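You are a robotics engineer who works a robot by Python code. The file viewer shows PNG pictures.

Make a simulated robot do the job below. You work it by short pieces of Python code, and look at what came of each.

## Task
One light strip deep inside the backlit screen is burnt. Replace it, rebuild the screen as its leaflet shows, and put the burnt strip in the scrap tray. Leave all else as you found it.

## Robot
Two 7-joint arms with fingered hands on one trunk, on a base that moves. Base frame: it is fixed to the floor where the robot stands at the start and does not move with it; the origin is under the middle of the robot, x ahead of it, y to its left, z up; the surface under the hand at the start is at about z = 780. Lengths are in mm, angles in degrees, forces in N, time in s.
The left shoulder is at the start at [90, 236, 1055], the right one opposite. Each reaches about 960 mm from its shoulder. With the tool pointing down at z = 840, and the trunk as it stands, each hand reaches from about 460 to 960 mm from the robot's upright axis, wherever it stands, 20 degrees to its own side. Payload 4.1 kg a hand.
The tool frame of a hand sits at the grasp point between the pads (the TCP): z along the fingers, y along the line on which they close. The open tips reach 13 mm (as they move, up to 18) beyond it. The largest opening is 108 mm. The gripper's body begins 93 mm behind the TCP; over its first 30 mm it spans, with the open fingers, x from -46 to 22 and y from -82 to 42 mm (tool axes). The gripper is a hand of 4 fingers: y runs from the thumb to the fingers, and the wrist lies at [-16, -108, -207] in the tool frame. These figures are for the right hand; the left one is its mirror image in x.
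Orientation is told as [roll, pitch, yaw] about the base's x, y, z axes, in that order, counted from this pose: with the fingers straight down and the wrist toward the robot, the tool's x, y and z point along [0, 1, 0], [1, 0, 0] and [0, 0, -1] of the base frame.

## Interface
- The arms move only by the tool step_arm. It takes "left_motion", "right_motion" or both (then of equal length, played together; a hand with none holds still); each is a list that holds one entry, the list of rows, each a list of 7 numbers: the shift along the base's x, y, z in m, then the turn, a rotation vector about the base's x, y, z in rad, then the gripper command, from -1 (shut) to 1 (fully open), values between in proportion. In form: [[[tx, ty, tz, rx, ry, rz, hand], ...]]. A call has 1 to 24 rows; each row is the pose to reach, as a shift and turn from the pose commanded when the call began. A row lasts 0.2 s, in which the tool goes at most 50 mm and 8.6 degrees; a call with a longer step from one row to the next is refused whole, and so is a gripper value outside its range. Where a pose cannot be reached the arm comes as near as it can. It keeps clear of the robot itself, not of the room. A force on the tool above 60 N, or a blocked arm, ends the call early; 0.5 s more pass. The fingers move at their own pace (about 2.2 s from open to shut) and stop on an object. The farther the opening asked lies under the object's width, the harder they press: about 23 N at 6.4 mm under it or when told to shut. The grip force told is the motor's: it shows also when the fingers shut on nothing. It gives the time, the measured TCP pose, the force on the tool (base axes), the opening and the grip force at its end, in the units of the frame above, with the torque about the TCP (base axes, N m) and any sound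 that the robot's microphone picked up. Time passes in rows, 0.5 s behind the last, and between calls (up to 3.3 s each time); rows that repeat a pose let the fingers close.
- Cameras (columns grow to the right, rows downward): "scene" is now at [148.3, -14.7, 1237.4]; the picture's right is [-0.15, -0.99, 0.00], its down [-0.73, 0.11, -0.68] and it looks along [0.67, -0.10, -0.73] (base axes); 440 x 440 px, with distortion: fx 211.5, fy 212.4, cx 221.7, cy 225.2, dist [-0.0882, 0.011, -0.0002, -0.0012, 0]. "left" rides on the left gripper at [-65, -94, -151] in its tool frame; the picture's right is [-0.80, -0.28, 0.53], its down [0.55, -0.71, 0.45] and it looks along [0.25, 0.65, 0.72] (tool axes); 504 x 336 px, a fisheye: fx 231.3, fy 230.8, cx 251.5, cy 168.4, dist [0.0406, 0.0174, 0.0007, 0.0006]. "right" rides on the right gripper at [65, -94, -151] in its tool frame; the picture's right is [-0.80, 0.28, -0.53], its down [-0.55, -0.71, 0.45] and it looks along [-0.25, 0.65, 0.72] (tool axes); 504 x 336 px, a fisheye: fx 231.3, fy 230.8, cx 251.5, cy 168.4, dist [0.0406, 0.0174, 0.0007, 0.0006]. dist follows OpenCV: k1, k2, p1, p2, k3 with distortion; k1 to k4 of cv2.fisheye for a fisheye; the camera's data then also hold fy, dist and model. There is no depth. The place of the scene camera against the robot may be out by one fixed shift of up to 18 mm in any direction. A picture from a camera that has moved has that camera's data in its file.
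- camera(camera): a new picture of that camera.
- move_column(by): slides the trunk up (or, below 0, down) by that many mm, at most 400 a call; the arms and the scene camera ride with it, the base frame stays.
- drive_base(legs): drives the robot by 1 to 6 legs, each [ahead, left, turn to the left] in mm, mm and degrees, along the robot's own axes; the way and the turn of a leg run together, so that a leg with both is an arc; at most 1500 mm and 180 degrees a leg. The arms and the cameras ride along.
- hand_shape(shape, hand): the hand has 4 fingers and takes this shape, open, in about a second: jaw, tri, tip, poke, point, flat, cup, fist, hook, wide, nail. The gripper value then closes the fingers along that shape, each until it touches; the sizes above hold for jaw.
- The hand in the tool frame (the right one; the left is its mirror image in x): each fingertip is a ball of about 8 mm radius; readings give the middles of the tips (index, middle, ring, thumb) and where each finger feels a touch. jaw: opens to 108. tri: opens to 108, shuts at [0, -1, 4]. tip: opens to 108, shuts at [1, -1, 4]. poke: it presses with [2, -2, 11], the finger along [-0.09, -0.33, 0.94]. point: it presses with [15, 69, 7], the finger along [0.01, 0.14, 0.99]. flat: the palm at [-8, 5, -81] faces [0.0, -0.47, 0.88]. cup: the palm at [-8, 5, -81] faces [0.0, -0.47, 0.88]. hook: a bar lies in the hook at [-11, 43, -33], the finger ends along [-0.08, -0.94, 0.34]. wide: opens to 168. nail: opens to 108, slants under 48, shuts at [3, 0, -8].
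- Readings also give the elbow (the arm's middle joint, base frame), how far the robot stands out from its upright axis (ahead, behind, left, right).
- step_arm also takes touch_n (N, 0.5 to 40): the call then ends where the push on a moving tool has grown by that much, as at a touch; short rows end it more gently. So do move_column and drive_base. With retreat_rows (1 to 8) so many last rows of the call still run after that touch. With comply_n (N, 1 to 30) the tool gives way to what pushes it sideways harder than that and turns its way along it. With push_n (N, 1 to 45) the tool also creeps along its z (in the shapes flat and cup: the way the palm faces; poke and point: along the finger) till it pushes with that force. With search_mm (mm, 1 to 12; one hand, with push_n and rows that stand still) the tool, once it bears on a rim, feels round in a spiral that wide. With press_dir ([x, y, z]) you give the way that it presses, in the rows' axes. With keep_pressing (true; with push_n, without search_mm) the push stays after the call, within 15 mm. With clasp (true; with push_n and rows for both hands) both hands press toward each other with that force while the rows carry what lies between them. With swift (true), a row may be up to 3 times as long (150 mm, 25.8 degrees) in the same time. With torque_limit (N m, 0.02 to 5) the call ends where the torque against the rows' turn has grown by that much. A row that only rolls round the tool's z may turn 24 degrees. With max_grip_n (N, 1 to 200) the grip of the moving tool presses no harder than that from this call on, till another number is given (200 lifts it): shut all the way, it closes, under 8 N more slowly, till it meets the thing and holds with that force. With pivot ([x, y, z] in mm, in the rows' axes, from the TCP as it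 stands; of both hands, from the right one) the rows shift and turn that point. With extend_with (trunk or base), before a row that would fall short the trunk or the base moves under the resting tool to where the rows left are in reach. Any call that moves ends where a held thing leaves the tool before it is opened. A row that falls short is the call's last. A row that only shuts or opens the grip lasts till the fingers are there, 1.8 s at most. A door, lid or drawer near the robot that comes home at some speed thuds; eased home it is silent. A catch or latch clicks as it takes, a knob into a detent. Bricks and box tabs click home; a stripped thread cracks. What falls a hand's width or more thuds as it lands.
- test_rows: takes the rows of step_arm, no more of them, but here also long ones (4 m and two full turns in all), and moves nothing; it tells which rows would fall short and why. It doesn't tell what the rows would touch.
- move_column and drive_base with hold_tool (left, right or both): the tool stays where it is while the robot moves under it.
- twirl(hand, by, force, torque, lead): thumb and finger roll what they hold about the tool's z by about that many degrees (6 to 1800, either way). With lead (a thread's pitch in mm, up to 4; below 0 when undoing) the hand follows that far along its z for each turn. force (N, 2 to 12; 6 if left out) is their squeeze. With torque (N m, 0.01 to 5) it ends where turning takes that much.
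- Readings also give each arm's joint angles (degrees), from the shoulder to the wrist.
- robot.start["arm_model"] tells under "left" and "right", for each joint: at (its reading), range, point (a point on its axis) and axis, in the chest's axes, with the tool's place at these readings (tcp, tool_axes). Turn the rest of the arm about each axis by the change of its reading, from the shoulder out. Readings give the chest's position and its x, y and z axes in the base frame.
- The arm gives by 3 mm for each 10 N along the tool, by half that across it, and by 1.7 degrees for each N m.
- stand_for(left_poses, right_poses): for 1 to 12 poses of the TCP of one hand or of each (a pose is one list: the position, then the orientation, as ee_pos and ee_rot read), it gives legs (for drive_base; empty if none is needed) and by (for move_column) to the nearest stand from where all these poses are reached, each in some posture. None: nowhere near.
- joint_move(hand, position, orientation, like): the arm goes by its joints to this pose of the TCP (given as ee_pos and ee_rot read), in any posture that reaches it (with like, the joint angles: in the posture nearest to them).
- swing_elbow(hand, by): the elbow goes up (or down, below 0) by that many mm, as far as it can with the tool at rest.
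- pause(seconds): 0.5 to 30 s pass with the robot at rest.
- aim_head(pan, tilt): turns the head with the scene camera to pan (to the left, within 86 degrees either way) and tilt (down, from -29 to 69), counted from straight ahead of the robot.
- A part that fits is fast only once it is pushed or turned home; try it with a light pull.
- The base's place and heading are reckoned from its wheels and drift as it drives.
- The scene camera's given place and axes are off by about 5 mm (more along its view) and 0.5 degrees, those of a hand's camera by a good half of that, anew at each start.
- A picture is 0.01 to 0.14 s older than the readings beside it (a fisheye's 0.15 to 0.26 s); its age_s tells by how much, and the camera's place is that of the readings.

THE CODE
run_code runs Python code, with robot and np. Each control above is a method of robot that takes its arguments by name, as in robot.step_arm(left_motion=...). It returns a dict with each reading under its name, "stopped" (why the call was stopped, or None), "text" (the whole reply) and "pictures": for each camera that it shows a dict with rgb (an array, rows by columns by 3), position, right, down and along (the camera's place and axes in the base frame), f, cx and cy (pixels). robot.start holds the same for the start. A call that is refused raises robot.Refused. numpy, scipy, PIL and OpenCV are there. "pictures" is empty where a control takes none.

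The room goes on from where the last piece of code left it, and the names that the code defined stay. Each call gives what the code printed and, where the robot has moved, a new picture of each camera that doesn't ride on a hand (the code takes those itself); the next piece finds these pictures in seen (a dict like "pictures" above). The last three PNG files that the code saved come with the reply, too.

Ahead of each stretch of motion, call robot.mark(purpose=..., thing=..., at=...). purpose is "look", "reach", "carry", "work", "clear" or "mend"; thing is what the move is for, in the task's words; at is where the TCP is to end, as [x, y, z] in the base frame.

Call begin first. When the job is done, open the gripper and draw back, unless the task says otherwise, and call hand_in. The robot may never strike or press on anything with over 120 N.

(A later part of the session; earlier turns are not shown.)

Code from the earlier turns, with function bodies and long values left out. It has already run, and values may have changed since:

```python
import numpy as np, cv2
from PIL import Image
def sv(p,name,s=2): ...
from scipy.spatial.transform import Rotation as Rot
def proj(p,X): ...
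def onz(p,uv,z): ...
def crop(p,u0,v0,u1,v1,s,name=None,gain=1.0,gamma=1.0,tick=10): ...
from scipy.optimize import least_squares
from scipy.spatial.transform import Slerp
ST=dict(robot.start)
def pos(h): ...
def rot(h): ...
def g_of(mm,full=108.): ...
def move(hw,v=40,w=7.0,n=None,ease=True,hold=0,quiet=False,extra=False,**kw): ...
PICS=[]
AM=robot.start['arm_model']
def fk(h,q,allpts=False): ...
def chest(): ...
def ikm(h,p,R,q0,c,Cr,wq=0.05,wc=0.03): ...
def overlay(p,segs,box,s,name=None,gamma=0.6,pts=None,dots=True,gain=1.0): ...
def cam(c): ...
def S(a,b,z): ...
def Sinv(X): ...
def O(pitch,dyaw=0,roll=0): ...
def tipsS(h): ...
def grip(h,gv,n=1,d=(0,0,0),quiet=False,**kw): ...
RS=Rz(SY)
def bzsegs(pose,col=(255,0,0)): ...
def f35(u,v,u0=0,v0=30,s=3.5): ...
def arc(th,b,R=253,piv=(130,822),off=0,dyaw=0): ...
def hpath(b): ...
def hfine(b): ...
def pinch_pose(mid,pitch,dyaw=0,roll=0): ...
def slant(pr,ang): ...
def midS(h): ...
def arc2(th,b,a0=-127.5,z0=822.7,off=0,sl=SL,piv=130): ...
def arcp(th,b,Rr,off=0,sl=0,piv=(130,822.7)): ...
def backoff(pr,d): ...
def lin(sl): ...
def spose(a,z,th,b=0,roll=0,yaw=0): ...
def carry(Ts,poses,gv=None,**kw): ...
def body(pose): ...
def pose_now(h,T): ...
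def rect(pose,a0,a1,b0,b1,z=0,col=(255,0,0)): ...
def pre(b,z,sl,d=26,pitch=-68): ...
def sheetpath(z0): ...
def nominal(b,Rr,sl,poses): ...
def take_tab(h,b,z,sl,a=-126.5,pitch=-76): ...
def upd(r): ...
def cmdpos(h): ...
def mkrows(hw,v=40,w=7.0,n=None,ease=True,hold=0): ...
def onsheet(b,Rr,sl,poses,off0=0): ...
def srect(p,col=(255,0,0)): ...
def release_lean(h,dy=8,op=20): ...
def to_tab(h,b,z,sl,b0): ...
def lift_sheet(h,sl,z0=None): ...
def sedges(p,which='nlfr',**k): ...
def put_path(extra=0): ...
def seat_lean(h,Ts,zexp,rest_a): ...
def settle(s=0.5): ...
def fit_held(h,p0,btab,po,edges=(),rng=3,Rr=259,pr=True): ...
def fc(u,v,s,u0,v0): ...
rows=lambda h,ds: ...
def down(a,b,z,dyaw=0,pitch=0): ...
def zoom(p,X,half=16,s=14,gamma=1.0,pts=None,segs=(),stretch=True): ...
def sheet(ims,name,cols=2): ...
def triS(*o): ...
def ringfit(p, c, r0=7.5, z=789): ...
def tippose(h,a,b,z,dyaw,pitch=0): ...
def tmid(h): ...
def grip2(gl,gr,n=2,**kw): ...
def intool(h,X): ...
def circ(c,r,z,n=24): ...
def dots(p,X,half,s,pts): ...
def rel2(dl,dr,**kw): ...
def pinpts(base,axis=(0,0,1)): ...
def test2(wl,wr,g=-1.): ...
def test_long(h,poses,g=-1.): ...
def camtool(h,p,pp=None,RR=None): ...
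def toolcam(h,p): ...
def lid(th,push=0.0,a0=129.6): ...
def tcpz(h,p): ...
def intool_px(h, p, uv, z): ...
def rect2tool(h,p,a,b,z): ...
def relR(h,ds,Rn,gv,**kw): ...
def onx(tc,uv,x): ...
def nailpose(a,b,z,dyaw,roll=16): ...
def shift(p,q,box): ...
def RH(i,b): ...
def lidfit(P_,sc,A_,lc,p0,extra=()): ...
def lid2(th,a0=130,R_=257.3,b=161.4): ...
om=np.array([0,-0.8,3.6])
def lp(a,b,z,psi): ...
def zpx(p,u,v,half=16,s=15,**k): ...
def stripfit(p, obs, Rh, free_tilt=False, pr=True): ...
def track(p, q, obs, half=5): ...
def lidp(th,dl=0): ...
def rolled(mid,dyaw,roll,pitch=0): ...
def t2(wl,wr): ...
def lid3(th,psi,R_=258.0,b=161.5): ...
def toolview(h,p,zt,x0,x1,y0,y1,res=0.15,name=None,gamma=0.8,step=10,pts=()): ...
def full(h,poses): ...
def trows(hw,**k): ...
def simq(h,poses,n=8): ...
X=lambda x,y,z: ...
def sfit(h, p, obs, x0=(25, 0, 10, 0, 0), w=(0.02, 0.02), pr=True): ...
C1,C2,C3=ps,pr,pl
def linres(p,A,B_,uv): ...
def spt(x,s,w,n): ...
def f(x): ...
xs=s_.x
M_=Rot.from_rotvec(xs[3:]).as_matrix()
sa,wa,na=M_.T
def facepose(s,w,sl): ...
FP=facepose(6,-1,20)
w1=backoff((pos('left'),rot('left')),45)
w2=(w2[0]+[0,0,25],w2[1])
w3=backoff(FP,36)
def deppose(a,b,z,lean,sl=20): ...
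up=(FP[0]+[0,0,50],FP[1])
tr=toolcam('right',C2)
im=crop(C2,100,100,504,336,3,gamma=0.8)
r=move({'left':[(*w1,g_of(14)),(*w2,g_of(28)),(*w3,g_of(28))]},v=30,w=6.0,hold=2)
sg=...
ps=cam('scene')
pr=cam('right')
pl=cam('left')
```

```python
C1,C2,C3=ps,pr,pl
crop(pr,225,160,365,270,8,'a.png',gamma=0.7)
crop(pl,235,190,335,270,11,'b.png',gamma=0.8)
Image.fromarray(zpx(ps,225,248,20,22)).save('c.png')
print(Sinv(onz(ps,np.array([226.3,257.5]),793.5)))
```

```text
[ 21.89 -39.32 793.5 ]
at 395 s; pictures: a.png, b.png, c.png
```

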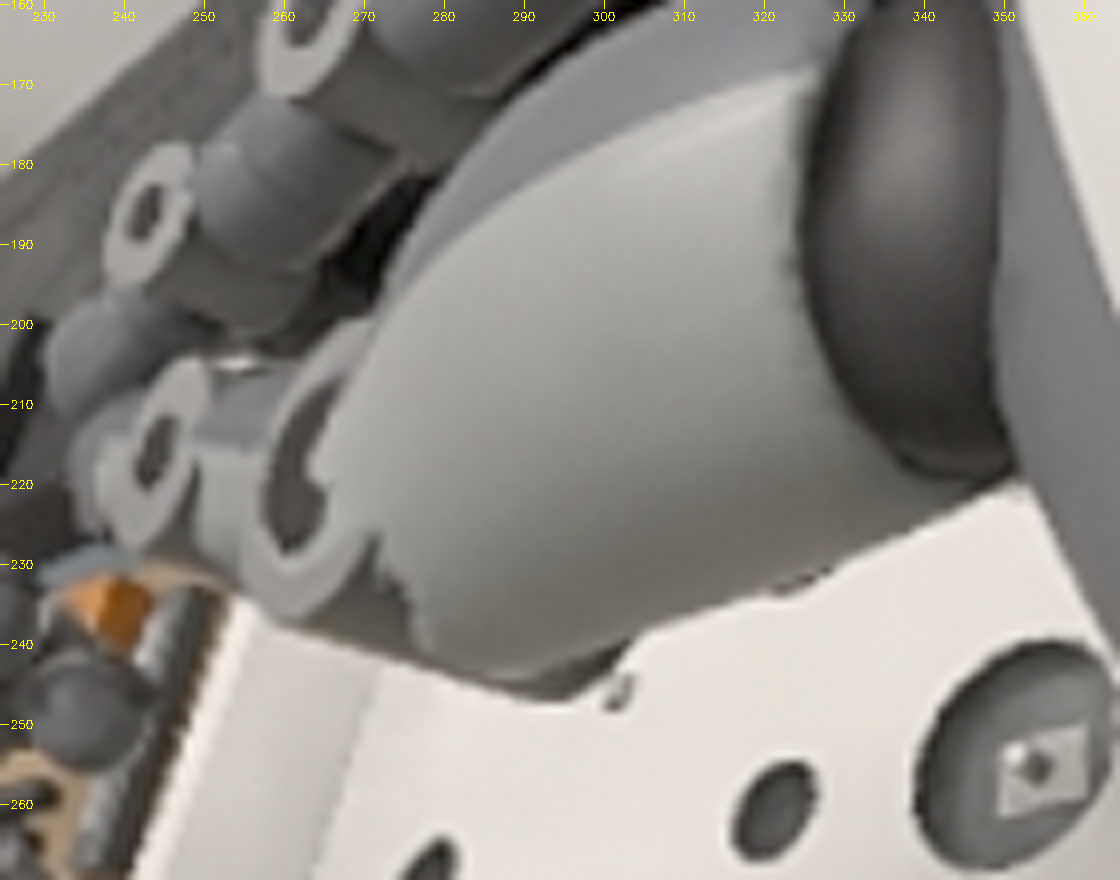

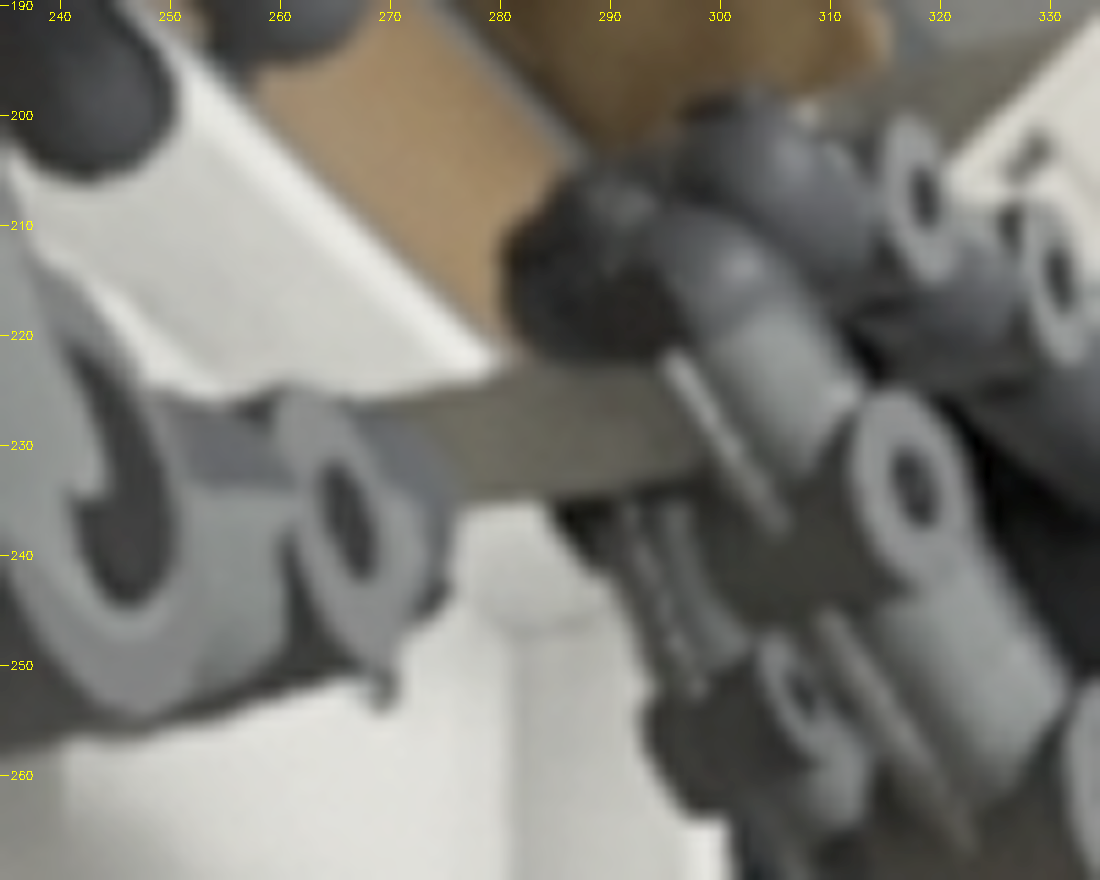

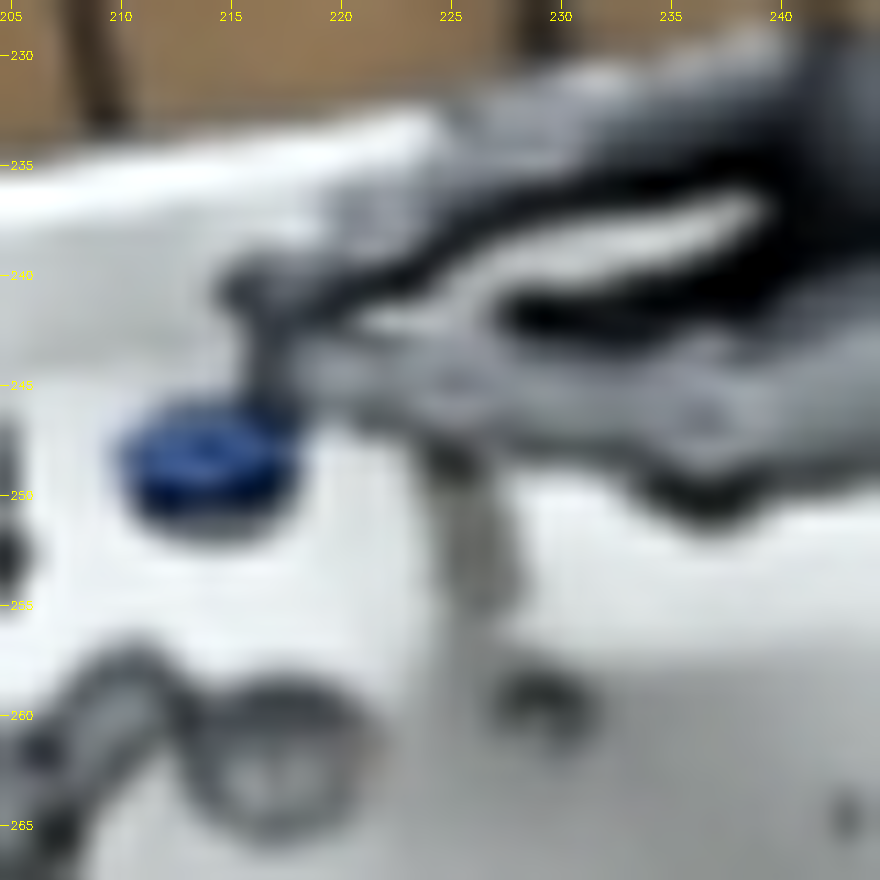

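```python
def floorz(a): return 789.8+(130-a)*np.sin(np.radians(2.0))
def f(x):
    r=[[linres(C3,spt(x,80,-8,0),spt(x,-80,-8,0),u) for u in ((272,225.3),(279,223.7),(286,222.6))]]
    r.append([linres(C3,spt(x,80,8,-1),spt(x,-80,8,-1),u) for u in ((276,235.3),(285,234.5),(298,232))])
    r.append([0.7*linres(C1,spt(x,80,-8,0),spt(x,-80,-8,0),u) for u in ((223.6,249),(224.5,254.5))])
    r.append([0.7*linres(C1,spt(x,80,8,0),spt(x,-80,8,0),u) for u in ((227.5,249),(228.3,254.5))])
    r.append(0.7*(proj(C1,spt(x,-80,0,0))-[226.4,255.8]))
    r.append([0.15*(spt(x,-80,w,0)[2]-floorz(33)) for w in (8,-8)])
    r.append([0.15*(intool('right',spt(x,78,0,-1))[1]+0)]); 
    r.append([0.3*linres(C2,spt(x,80,8,0),spt(x,80,-8,0),(254,205))])
    return np.concatenate(r)
def intool(h,X): return rot(h).T@(np.array(X)-pos(h))
ax=np.array([-0.33,0.15,0.93]); ax/=np.linalg.norm(ax); nn=np.array([0.9,0.1,0.3]); nn-=ax*(nn@ax); nn/=np.linalg.norm(nn); ww=np.cross(nn,ax)
x0=np.r_[5,-28,868,Rot.from_matrix(np.c_[ax,ww,nn]).as_rotvec()]
s_=least_squares(f,x0); xs=s_.x; print(xs[:3].round(1),s_.fun.round(1)); M_=Rot.from_rotvec(xs[3:]).as_matrix(); print(M_.T.round(3))
for k in ((80,8,0),(80,-8,0),(-80,8,0),(-80,-8,0)): print(k,Sinv(spt(xs,*k)).round(1),intool('right',spt(xs,*k)).round(1))
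def ssegs(xs): return [(spt(xs,80,8,0),spt(xs,-80,8,0)),(spt(xs,80,-8,0),spt(xs,-80,-8,0),(0,255,0)),(spt(xs,-80,8,0),spt(xs,-80,-8,0)),(spt(xs,80,8,0),spt(xs,80,-8,0))]
sg=ssegs(xs)
a=overlay(C2,sg,(225,170,400,290),5,gamma=0.9); b=overlay(C3,sg,(200,175,330,295),5,gamma=0.9)
Image.fromarray(np.hstack([a,b])).save('a.png'); overlay(C1,sg,(205,230,250,275),16,'b.png',gamma=1.2);
```

```text
[ 11.2 -30.5 865.2] [ 0.3  0.2 -0.3  0.6 -0.2 -0.1 -0.7 -0.1 -0.3  0.1 -0.1 -1.1 -0.2 -0.4  0.2 -0.3]
[[-0.34  0.15  0.93]
 [-0.19 -0.98  0.09]
 [ 0.92 -0.15  0.36]]
(80, 8, 0) [-17.5 -25.9 940.2] [  4.8  -0.  -23.5]
(80, -8, 0) [-14.4 -10.3 938.7] [ 3.5  3.1 -7.9]
(-80, 8, 0) [ 36.8 -50.7 791.7] [-143.5   54.8  -47.7]
(-80, -8, 0) [ 39.9 -35.1 790.3] [-144.9   57.9  -32. ]
at 395 s; pictures: a.png, b.png
```

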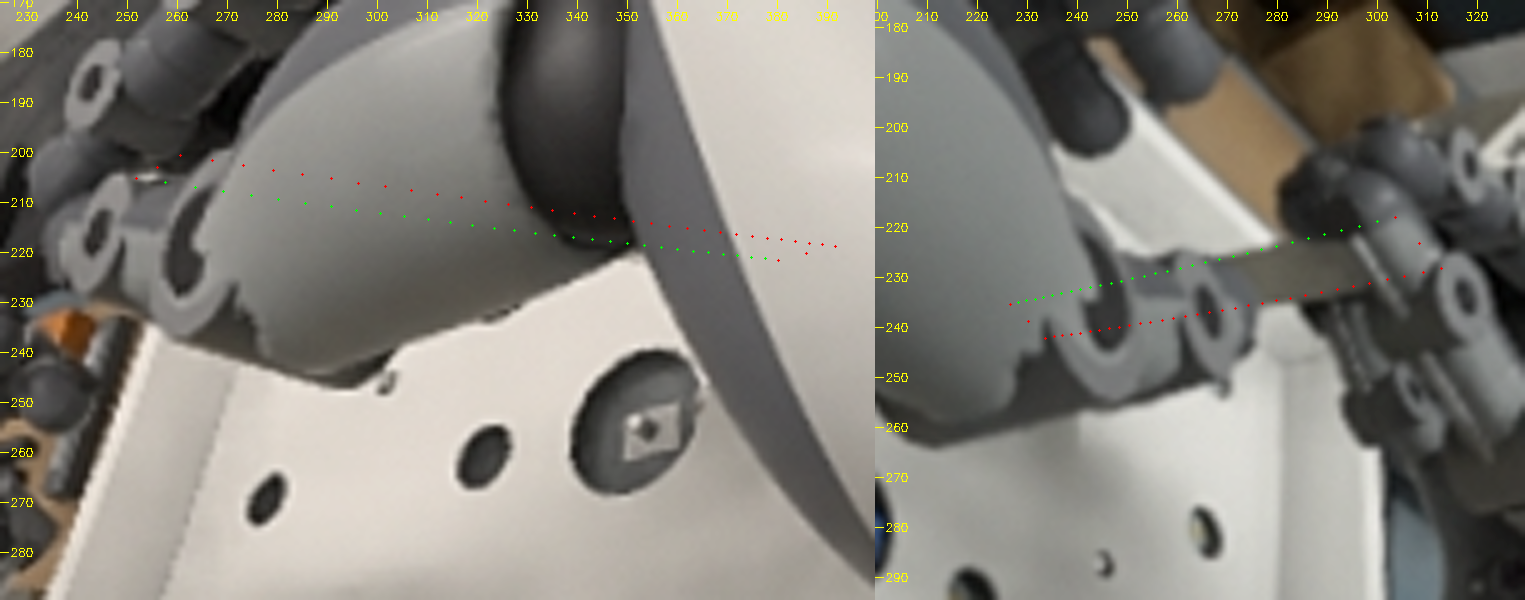

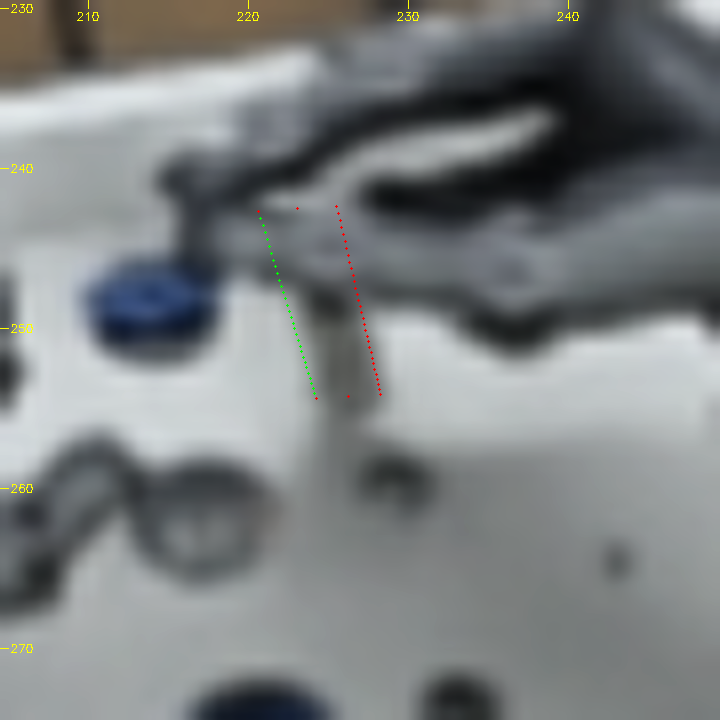

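```python
sa,wa,na=M_.T
for sl in (20,26,32):
    FP=facepose(10,-1,sl); P_,R=FP
    print(sl,(RS.T@R[:,2]).round(2),[Sinv(P_+R@np.array(k)).round(0).tolist() for k in ((16,-108,-207),(51,-70,-140),(51,0,-110),(51,60,-80),(-25,-60,-80),(0,-30,-20),(-65,-94,-151))])
FP=facepose(10,-1,26); w3=backoff(FP,34); w2=backoff(FP,62); w2=(w2[0]+[0,0,8],w2[1])
print(Sinv(pos('left')),Sinv(w2[0]),Sinv(w3[0]),Sinv(FP[0]))
print(simq('left',[w2,w3,FP])); print(trows({'left':[w2,w3,FP]},v=25,w=6.5)); print(ST['left_elbow'])
```

```text
20 [-0.07 -0.97 -0.23] [[-71.0, 195.0, 870.0], [-26.0, 131.0, 836.0], [36.0, 92.0, 855.0], [89.0, 54.0, 870.0], [-51.0, 57.0, 895.0], [-17.0, -1.0, 869.0], [-93.0, 124.0, 935.0]]
26 [-0.03 -0.95 -0.32] [[-79.0, 192.0, 890.0], [-32.0, 133.0, 851.0], [32.0, 94.0, 867.0], [86.0, 57.0, 879.0], [-54.0, 53.0, 902.0], [-18.0, -1.0, 871.0], [-99.0, 113.0, 948.0]]
32 [ 0.02 -0.91 -0.41] [[-88.0, 186.0, 909.0], [-38.0, 133.0, 866.0], [27.0, 95.0, 879.0], [83.0, 59.0, 888.0], [-57.0, 47.0, 908.0], [-19.0, -2.0, 874.0], [-106.0, 102.0, 959.0]]
[-46.91  45.14 927.3 ] [ 10.45  33.95 903.92] [  9.73   7.47 886.85] [  8.86 -24.69 875.85]
[([16.0, 22.0, -39.0, 78.0, -38.0, 21.0, 124.0], np.float64(0.0)), ([17.0, 17.0, -39.0, 74.0, -38.0, 21.0, 121.0], np.float64(0.0)), ([17.0, 13.0, -39.0, 71.0, -38.0, 21.0, 118.0], np.float64(0.0))]
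(11, ['every row is in reach'])
[76.2, 313.1, 919.3]
at 395 s; pictures: scene
```

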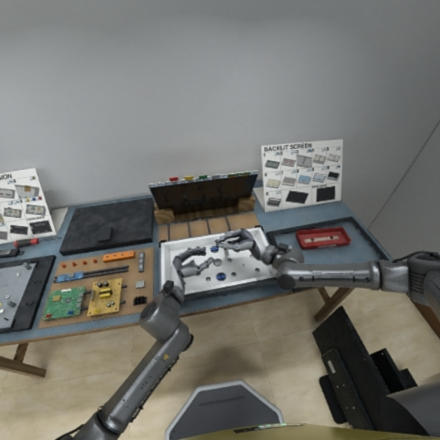

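```python
FP=facepose(10,-1,24); w3=backoff(FP,32); w2=backoff(FP,62); w2=(w2[0]+[0,0,8],w2[1])
robot.mark(purpose='mend',thing='spare light strip (take it by its faces)',at=[float(k) for k in FP[0]])
r=move({'left':[(*w2,g_of(30)),(*w3,g_of(30))]},v=32,w=7.5,hold=1)
pl=cam('left'); ps=cam('scene')
sg=ssegs(xs)
overlay(pl,sg,(150,120,400,310),4,'a.png',gamma=0.8); overlay(ps,sg,(195,225,255,275),16,'b.png',gamma=1.2); print(tipsS('left'),ST['right_fingertips'])
print(intool('left',spt(xs,10,-1,0)))
```

```text
t 397.5 stopped: stopped in row 9 (left hand): the arm was blocked (forearm on something outside); the commanded pose is now the measured one
  left [599.4, -14.6, 904.1] [-73.0, -19.7, -3.3] F [-0.4, 0.0, 0.0] T [0.01, 0.01, -0.01] open 28.0 gf 0.0
  * left joints allow a turn about the tool's z of : [360.0, -200.0]
  * the left forearm leant on something, up to 28 N : 
  * stops so far : 1
  * stopped in row 9 (left hand) : the arm was blocked (forearm on something outside); the commanded pose is now the measured one
[[ 24.5  23.4 919.1]
 [ 31.   27.3 902.4]
 [ 10.   98.6 894. ]
 [-15.7  32.8 894.4]] [[8.5, 3.9, 4.4], [-8.5, 1.5, 3.5], [-27.1, -4.7, -71.0], [2.4, -4.1, 3.5]]
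[12.22 -1.39 66.25]
at 397 s; pictures: scene, a.png, b.png
```

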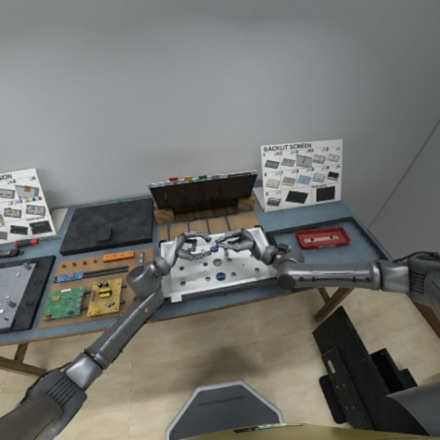

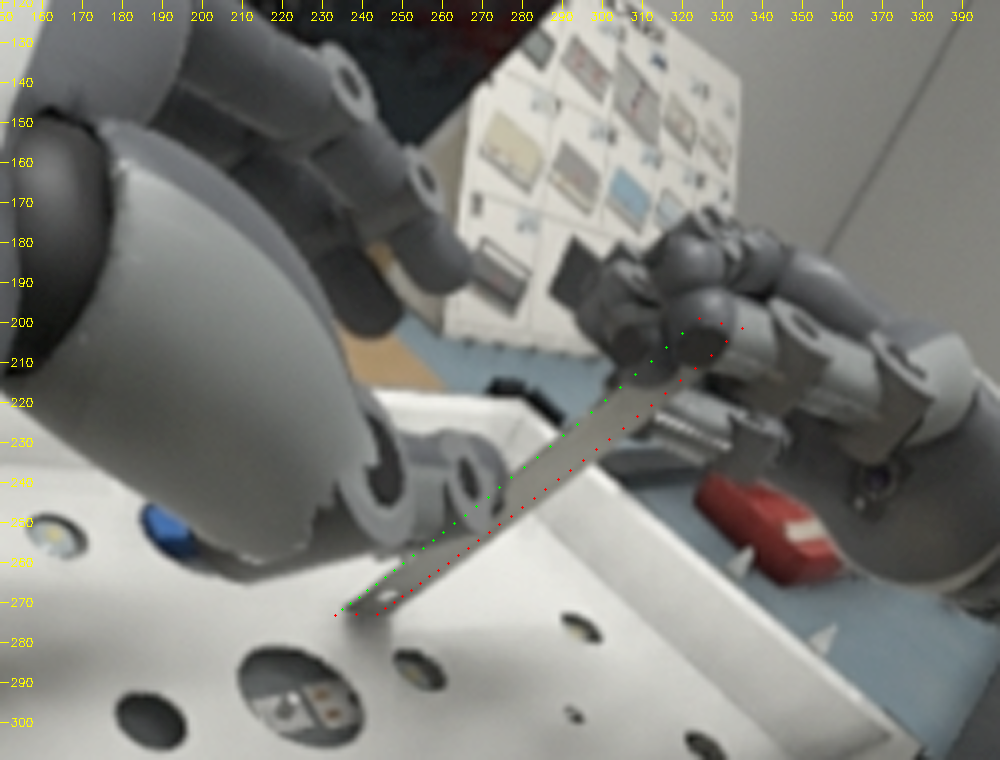

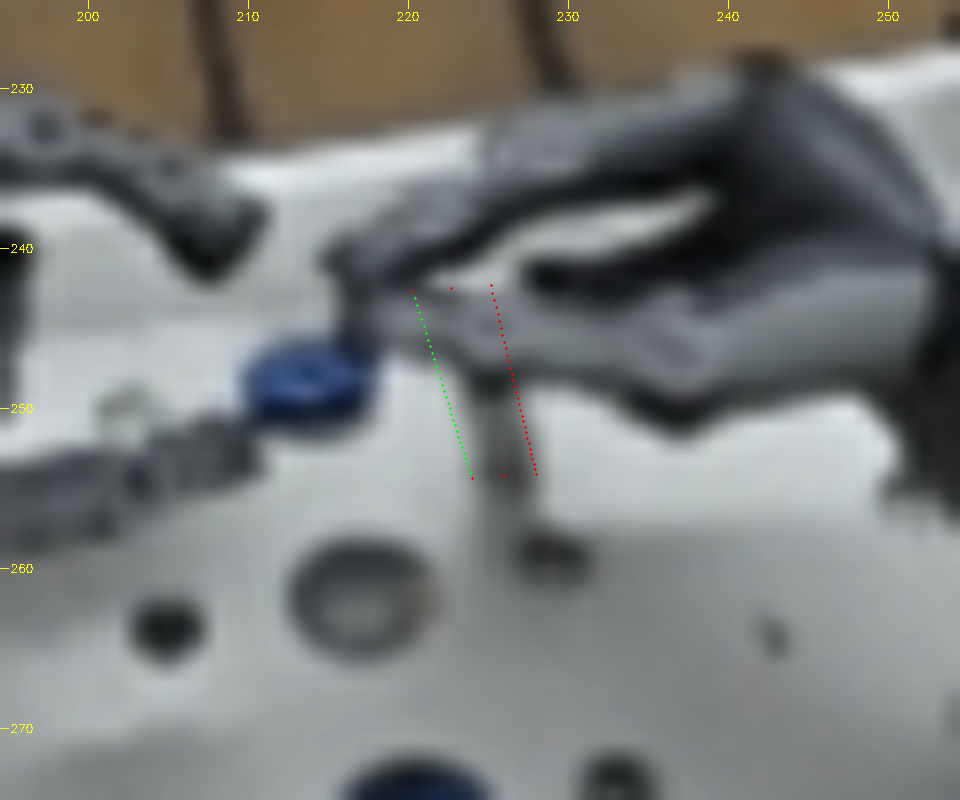

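```python
c,Cr=chest(); q=np.array(ST['left_joint angles']); print(q,ST['left_elbow'])
def jpts(h,q):
    c,Cr=chest(); m=AM[h]; R=np.eye(3); t=np.zeros(3); out=[]
    for i in range(7):
        a=np.array(m['axis'][i]); a=a/np.linalg.norm(a); p=np.array(m['point'][i])
        out.append((Sinv(c+Cr@(R@p+t)),RS.T@Cr@R@a))
        Ri=Rot.from_rotvec(a*np.radians(q[i]-m['at'][i])).as_matrix(); t=R@(p-Ri@p)+t; R=R@Ri
    return out
for p_,a_ in jpts('left',q)[3:]: print(p_.round(0),a_.round(2))
old=[p for c_,p in PICS if c_=='scene']; print(len(old))
a=crop(ps,60,235,200,365,5,gamma=0.8); b=crop(old[-8],60,235,200,365,5,gamma=0.8)
Image.fromarray(np.hstack([a,b])).save('a.png'); sv(pl,'l.png',2); sv(cam('right'),'r.png',2)
```

```text
[ 14.7  20.3 -38.3  79.1 -35.8  20.7 123.5] [195.7, 347.9, 948.0]
[-375.  418.  948.] [-0.63 -0.65 -0.42]
[-290.  368.  900.] [-0.77  0.61  0.19]
[-90. 248. 912.] [-0.43 -0.27 -0.86]
[-59. 202. 911.] [-0.55  0.84  0.01]
39
at 397 s; pictures: a.png, l.png, r.png
```

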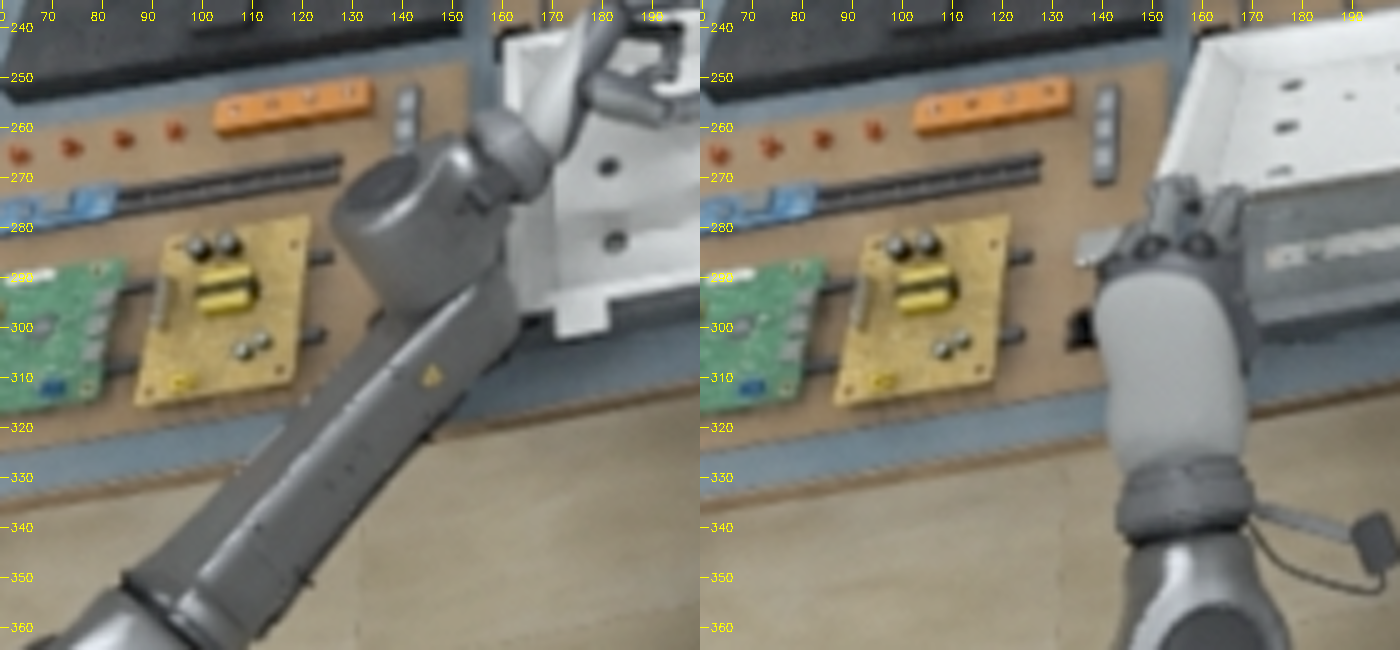

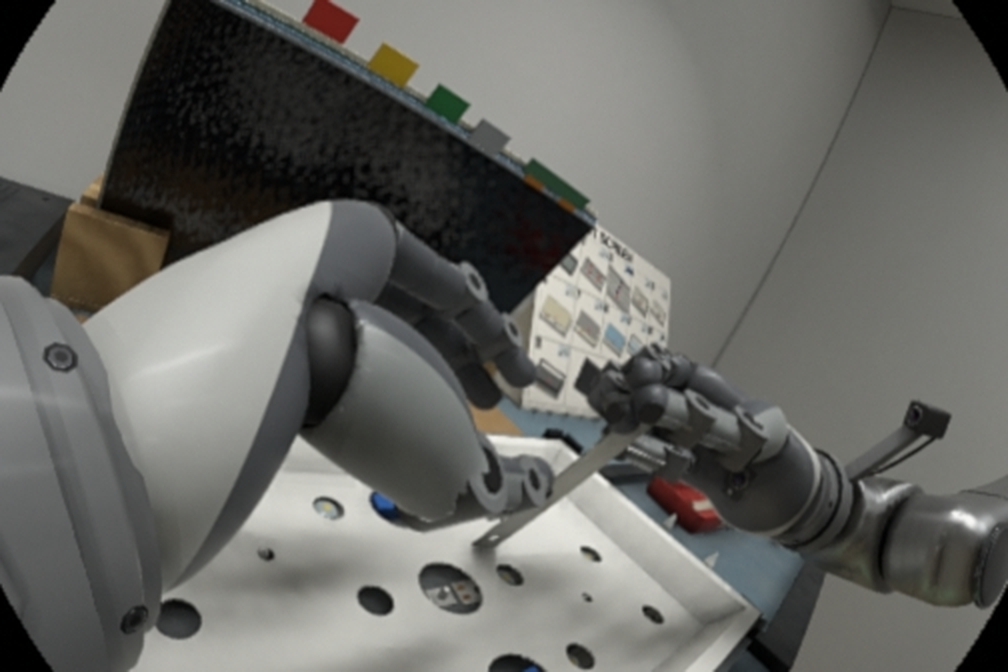

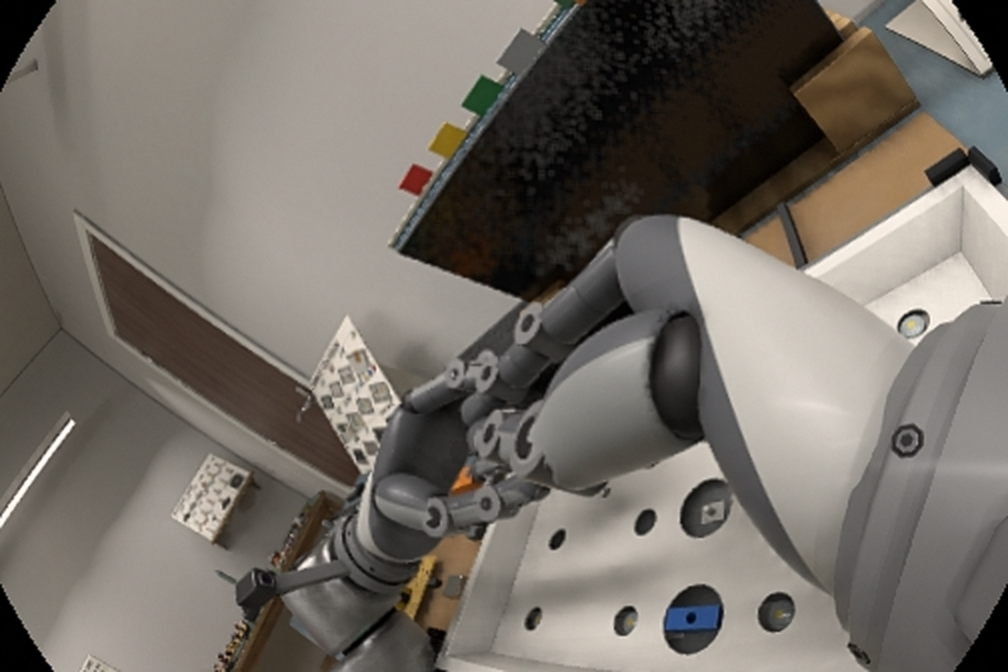

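```python
def ike(h,p,R,q0,ez_):
    c,Cr=chest(); pl_=Cr.T@(np.array(p)-c); Rl=Cr.T@R; rg=np.array(AM[h]['range'])
    def f(q):
        P_,Rt,pts=fk(h,q,True); return np.r_[P_-pl_,300*Rot.from_matrix(Rt@Rl.T).as_rotvec(),0.3*((c+Cr@pts[3])[2]-ez_),0.001*(q-q0)]
    s=least_squares(f,np.clip(q0,rg[:,0]+.1,rg[:,1]-.1),bounds=(rg[:,0],rg[:,1])); return s.x,np.linalg.norm(s.fun[:6])
def low(h,q):
    J=jpts(h,q); p6,a6=J[5]; out=[]
    for d,r_ in ((83,35),(-60,42)):
        c_=p6+d*a6; out.append((c_-np.array([0,0,r_*np.sqrt(1-a6[2]**2)])).round(0).tolist())
    return out
q=np.array(ST['left_joint angles']); print(low('left',q))
for sl in (24,32):
    FP=facepose(14,-1,sl); qq=q.copy()
    for e in (950,980,1010,1040,1080,1120):
        qq,er=ike('left',*FP,qq,e); print(sl,e,qq.round(0),round(er,1),low('left',qq))
```

```text
[[-126.0, 226.0, 823.0], [-64.0, 264.0, 942.0]]
24 950 [ 19.  16. -46.  73. -20.  19. 106.] 0.0 [[-129.0, 164.0, 804.0], [-41.0, 216.0, 898.0]]
24 980 [ 26.  24. -58.  85.  39.  10.  58.] 0.0 [[-148.0, 151.0, 858.0], [-27.0, 225.0, 840.0]]
24 1010 [ 32.  29. -65.  90.  73.  13.  31.] 0.0 [[-138.0, 156.0, 900.0], [-34.0, 221.0, 820.0]]
24 1040 [ 38.  32. -73.  90.  86.  20.  25.] 0.0 [[-134.0, 158.0, 908.0], [-37.0, 220.0, 817.0]]
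24 1080 [ 47.  33. -86.  90.  94.  30.  25.] 0.0 [[-134.0, 159.0, 908.0], [-37.0, 220.0, 817.0]]
24 1120 [  56.   33. -100.   90.  101.   41.   28.] 0.0 [[-136.0, 157.0, 905.0], [-36.0, 220.0, 818.0]]
32 950 [ 19.  17. -44.  76. -38.  11. 119.] 0.0 [[-126.0, 171.0, 823.0], [-63.0, 198.0, 945.0]]
32 980 [ 21.  21. -52.  87.  16.   0.  71.] 1.6 [[-155.0, 144.0, 859.0], [-39.0, 219.0, 887.0]]
32 1010 [ 22.  22. -53.  87.  18.  -0.  70.] 4.2 [[-153.0, 145.0, 862.0], [-35.0, 220.0, 885.0]]
32 1040 [ 22.  22. -53.  87.  21.  -0.  67.] 7.0 [[-151.0, 146.0, 865.0], [-32.0, 222.0, 883.0]]
32 1080 [ 24.  23. -54.  88.  28.  -0.  62.] 11.4 [[-147.0, 148.0, 872.0], [-27.0, 224.0, 877.0]]
32 1120 [ 54.  35. -91.  96. 117.  33.   6.] 0.0 [[-127.0, 151.0, 955.0], [-62.0, 212.0, 840.0]]
at 397 s; pictures: none, as the robot has not moved
```

```python
C3=pl; C1=ps
Image.fromarray(np.hstack([zpx(pl,250,262,22,13),zpx(pl,295,228,22,13)])).save('a.png')
def facepose(s,w,sl,tw=0):
    R=RS@np.c_[-sa,na,wa]; R=R@Rot.from_euler('z',tw,degrees=True).as_matrix()@Rot.from_euler('y',sl,degrees=True).as_matrix()
    return spt(xs,s,w,0)-R@om,R
def lowpath(h,poses,n=4):
    c,Cr=chest(); q=np.array(ST[h+'_joint angles']); p0,R0=pos(h),rot(h)
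    for p1,R1 in [k[:2] for k in poses]:
        sl=Slerp([0,1],Rot.from_matrix([R0,R1]))
        for t in np.linspace(0,1,n+1)[1:]:
            q,e=ikm(h,p0+(p1-p0)*t,sl(t).as_matrix(),q,c,Cr); print(q.round(0),low(h,q),jpts(h,q)[5][0].round(0))
        p0,R0=p1,R1
FP=facepose(14,-1,32,-10); print((RS.T@FP[1]).T.round(2))
lowpath('left',[backoff(FP,58),FP])
```

```text
[[ 0.25  0.41 -0.88]
 [ 0.97 -0.17  0.19]
 [-0.07 -0.9  -0.44]]
[ 17.  23. -42.  80. -36.  17. 127.] [[-118.0, 230.0, 833.0], [-59.0, 258.0, 957.0]] [-84. 246. 923.]
[ 20.  26. -46.  81. -37.  13. 132.] [[-113.0, 235.0, 846.0], [-58.0, 251.0, 974.0]] [-81. 244. 936.]
[ 23.  29. -50.  83. -37.   9. 136.] [[-107.0, 239.0, 858.0], [-56.0, 243.0, 989.0]] [-77. 242. 948.]
[ 26.  33. -56.  84. -36.   6. 140.] [[-101.0, 243.0, 871.0], [-54.0, 235.0, 1004.0]] [-74. 238. 961.]
[ 26.  31. -56.  83. -36.   5. 140.] [[-102.0, 230.0, 865.0], [-55.0, 222.0, 997.0]] [-75. 225. 954.]
[ 26.  29. -56.  82. -37.   5. 139.] [[-104.0, 216.0, 858.0], [-55.0, 210.0, 990.0]] [-76. 212. 948.]
[ 26.  27. -56.  80. -37.   5. 138.] [[-106.0, 203.0, 852.0], [-55.0, 197.0, 983.0]] [-77. 199. 942.]
[ 26.  25. -56.  78. -37.   5. 137.] [[-108.0, 189.0, 845.0], [-56.0, 185.0, 976.0]] [-78. 186. 935.]
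at 397 s; pictures: a.png
```

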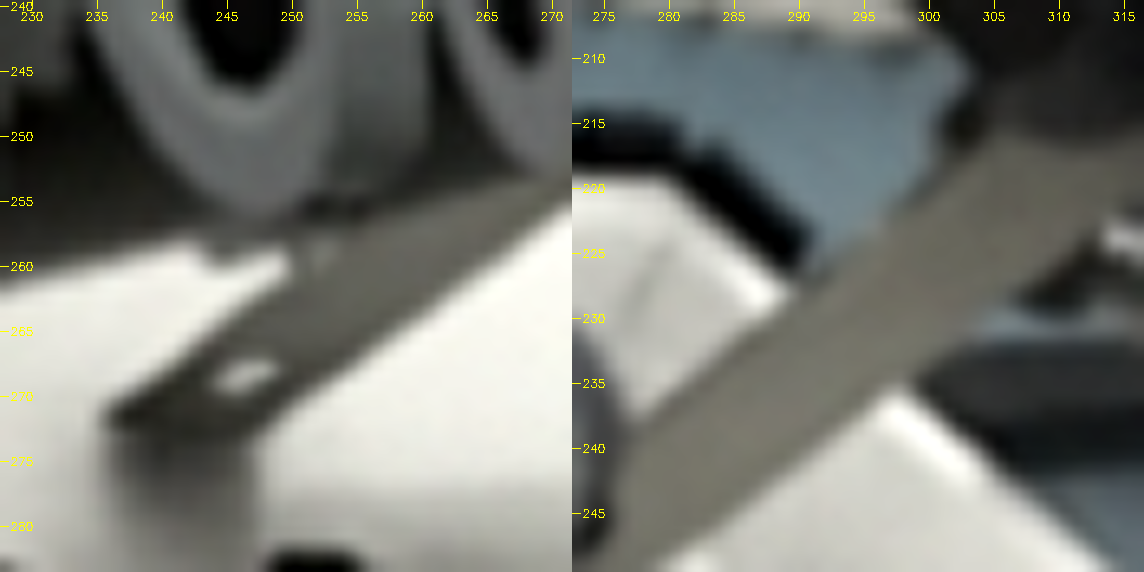

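```python
def f(x):
    r=[[linres(C3,spt(x,80,-8,1),spt(x,-80,-8,1),u) for u in ((249.5,260.5),(277.5,237.6),(289,228.5),(303,217))]]
    r.append([linres(C3,spt(x,80,8,-1),spt(x,-80,8,-1),u) for u in ((271,255.7),(280,249),(297,235.3),(312,224))])
    r+=[proj(C3,spt(x,-80,-8,0))-[235.7,272],proj(C3,spt(x,-80,8,-1))-[247,273.5],proj(C3,spt(x,-65,0,0))-[246.3,268.4]]
    r.append([0.7*linres(C1,spt(x,80,-8,0),spt(x,-80,-8,0),u) for u in ((223.6,249),(224.4,254.5))])
    r.append([0.7*linres(C1,spt(x,80,8,0),spt(x,-80,8,0),u) for u in ((227.3,249),(228.2,254.5))])
    r.append([0.4*(spt(x,-80,w,0)[2]-floorz(33)) for w in (8,-8)])
    r.append([0.3*(intool('right',spt(x,78,0,-1))[1]+0)])
    return np.concatenate(r)
s_=least_squares(f,xs); xs=s_.x; print(xs[:3].round(1),s_.fun.round(1)); M_=Rot.from_rotvec(xs[3:]).as_matrix(); print(M_.T.round(3)); sa,wa,na=M_.T
for k in ((80,8,0),(80,-8,0),(-80,8,0),(-80,-8,0)): print(k,Sinv(spt(xs,*k)).round(1),intool('right',spt(xs,*k)).round(1))
FP=facepose(14,-1,32,-10); print((RS.T@FP[1]).T.round(2),Sinv(FP[0]))
lowpath('left',[backoff(FP,55),FP],n=2)
print(trows({'left':[backoff(FP,55),backoff(FP,28),FP]},v=20,w=5))
for k in ((-9,22,4),(0,-22,3),(-25,70,-70),(-25,-45,-50),(-12,35,-20)): print(Sinv(FP[0]+FP[1]@np.array(k)).round(0))
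print(tipsS('right'))
```

```text
[ 10.  -31.2 867.3] [-0.   0.4  0.  -0.3  0.  -0.   0.4 -0.1 -0.2  0.1 -0.5 -0.   0.6 -0.3 -0.7  0.2 -0.2  0.3  0.3 -0.2  0.7]
[[-0.34  0.17  0.93]
 [-0.28 -0.96  0.07]
 [ 0.9  -0.23  0.37]]
(80, 8, 0) [-19.5 -25.4 941.9] [  4.6   0.2 -22. ]
(80, -8, 0) [-15.  -10.  940.7] [ 3.5  4.7 -6.7]
(-80, 8, 0) [ 35.1 -52.4 793.9] [-143.4   55.   -48.6]
(-80, -8, 0) [ 39.5 -37.1 792.8] [-144.4   59.5  -33.3]
[[ 0.3   0.4  -0.87]
 [ 0.94 -0.26  0.21]
 [-0.14 -0.88 -0.46]] [  6.8  -24.94 882.02]
[ 21.  27. -46.  80. -37.  16. 132.] [[-102.0, 238.0, 848.0], [-48.0, 250.0, 977.0]] [-71. 245. 938.]
[ 29.  33. -56.  81. -37.  12. 141.] [[-78.0, 249.0, 875.0], [-35.0, 233.0, 1009.0]] [-53. 240. 965.]
[ 29.  29. -57.  79. -37.  11. 139.] [[-83.0, 224.0, 863.0], [-38.0, 210.0, 995.0]] [-57. 216. 953.]
[ 29.  26. -57.  76. -38.  10. 138.] [[-89.0, 198.0, 850.0], [-41.0, 187.0, 982.0]] [-61. 192. 940.]
(7, ['every row is in reach'])
[ 24. -38. 893.]
[-14. -22. 876.]
[ 75.   8. 950.]
[-36.  21. 917.]
[ 39. -21. 909.]
[[-15.8   1.1 945.7]
 [-18.3   0.1 928.7]
 [-24.4 -74.5 910.4]
 [-23.9   0.1 939.6]]
at 397 s; pictures: scene
```

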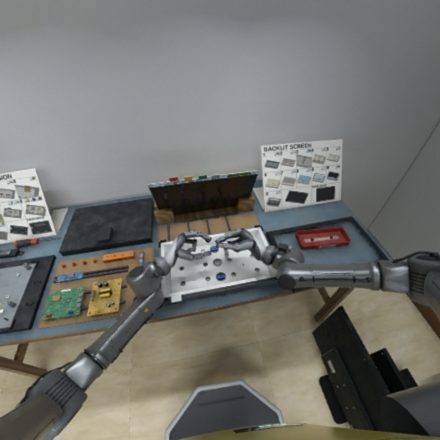

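```python
FP=facepose(7,-1,32,-10); b1=backoff(FP,52); b1=(b1[0]+[0,0,4],b1[1])
robot.mark(purpose='mend',thing='spare light strip (take it by its faces)',at=[float(k) for k in FP[0]])
r=move({'left':[(*b1,g_of(28)),(*backoff(FP,24),g_of(26)),(*FP,g_of(24))]},v=12,w=5,hold=1)
pl=cam('left'); ps=cam('scene'); pr=cam('right')
sg=ssegs(xs)
overlay(pl,sg,(150,120,400,310),4,'a.png',gamma=0.8); sv(pr,'r.png',2); print(tipsS('left'),ST['right_fingertips'],ST['left_fingertips'],ST['left_joint angles'])
print(intool('left',spt(xs,7,-1,0)))
```

```text
t 400.0 stopped: None
  left [605.9, -75.1, 874.1] [-62.3, -12.1, -11.9] F [-0.5, -0.9, -0.3] T [-0.01, 0.01, 0.02] open 23.6 gf 0.1
  * left joints allow a turn about the tool's z of : [80.0, -90.0]
  * stops so far : 1
[[ 23.8 -41.1 885. ]
 [ 29.4 -33.7 868.4]
 [ 19.   37.9 876.8]
 [-11.1 -25.  868.2]] [[8.5, 3.9, 4.4], [-8.5, 1.5, 3.5], [-27.1, -4.7, -71.0], [2.4, -4.1, 3.5]] [[-10.0, 19.7, 4.2], [9.0, 19.6, 4.4], [27.2, -6.9, -60.9], [0.4, -20.9, 2.6]] [28.1, 24.7, -56.1, 75.5, -37.5, 10.6, 136.2]
[-0.25 -0.72  0.96]
at 400 s; pictures: scene, a.png, r.png
```

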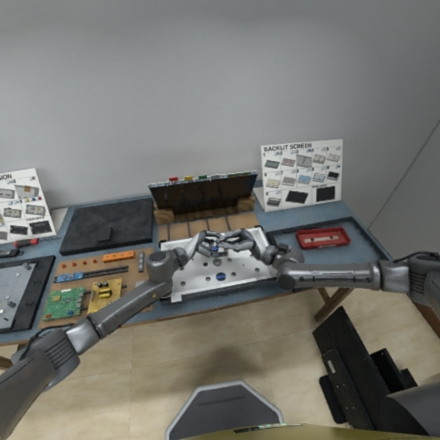

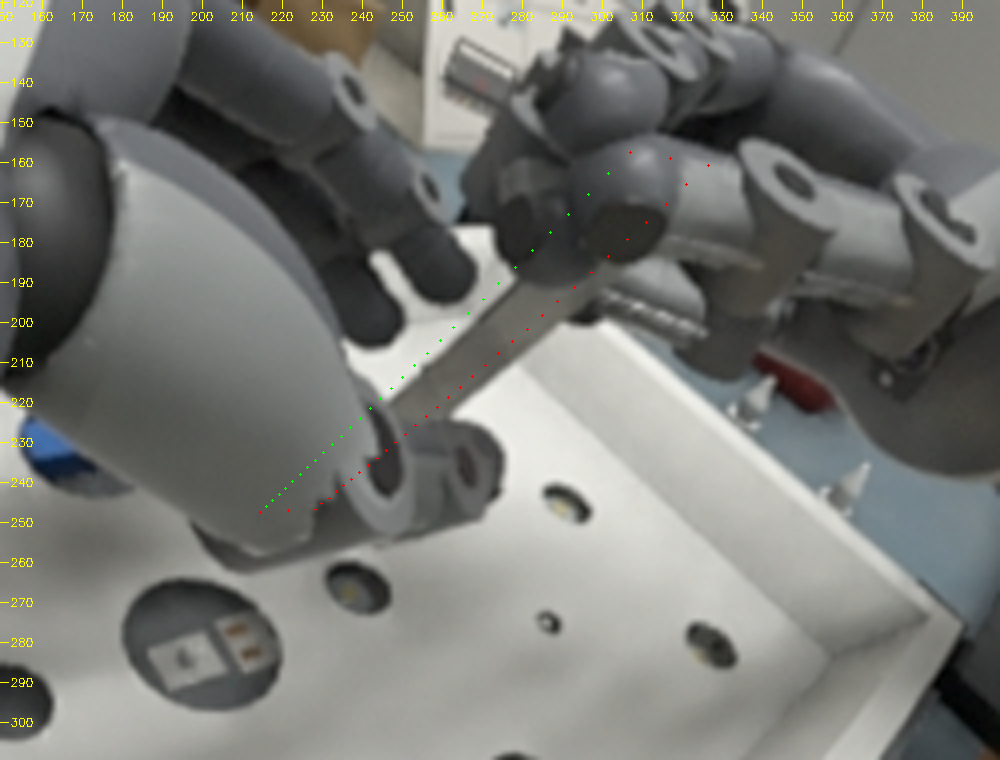

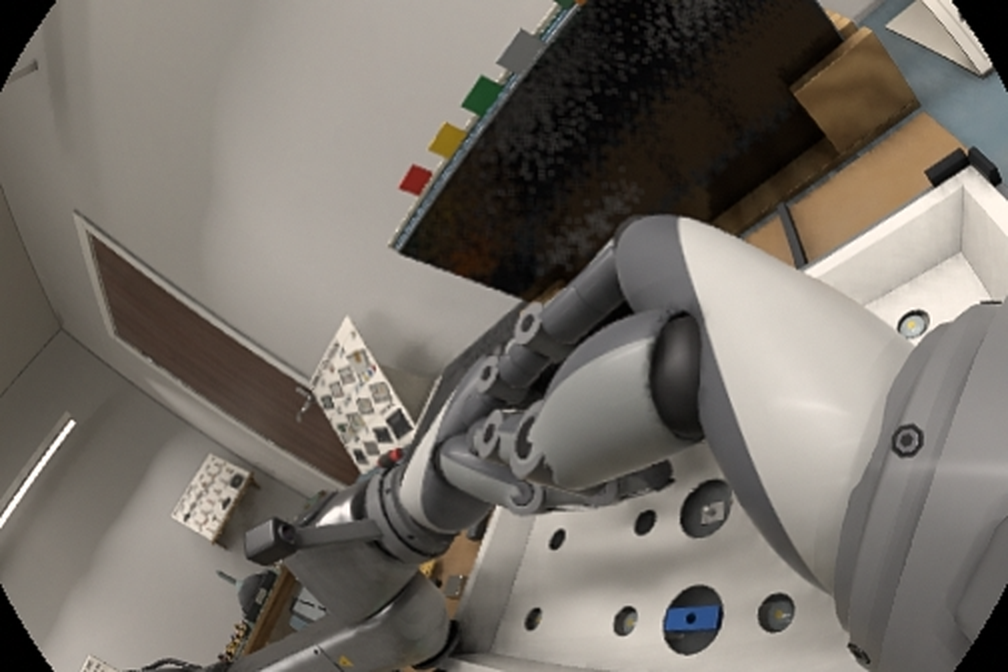

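```python
r=grip('left',-1,n=2,max_grip_n=8)
pl=cam('left'); print(ST['left_fingertips'],ST['right_fingertips'])
overlay(pl,ssegs(xs),(150,120,400,310),4,'a.png',gamma=0.8);
```

```text
t 401.5 stopped: None
  left [605.9, -75.0, 874.2] [-62.3, -12.1, -11.9] F [-0.6, 0.3, 0.3] T [-0.01, -0.05, 0.0] open 0.0 gf 7.9
  * left_mean force : [0.07, 0.07, -0.04]
  * left_touch : [[-8.3, -1.0, 4.9], [10.2, 2.5, 4.5], None, [-1.6, -2.5, 3.0]]
  * right_mean force : [-0.12, -0.08, 0.03]
  * left joints allow a turn about the tool's z of : [80.0, -90.0]
  * stops so far : 1
[[ 10.3 -36.9 880.7]
 [ 18.8 -29.5 865.9]
 [ 18.8  38.6 877.2]
 [ -0.7 -29.6 871.8]]
[[-8.7, 5.0, 4.5], [9.7, 8.0, 3.5], [27.1, -7.2, -61.5], [-1.3, -9.1, 3.6]] [[8.5, 3.9, 4.4], [-8.5, 1.5, 3.5], [-27.1, -4.7, -71.0], [2.4, -4.1, 3.5]]
at 401 s; pictures: scene, a.png
```

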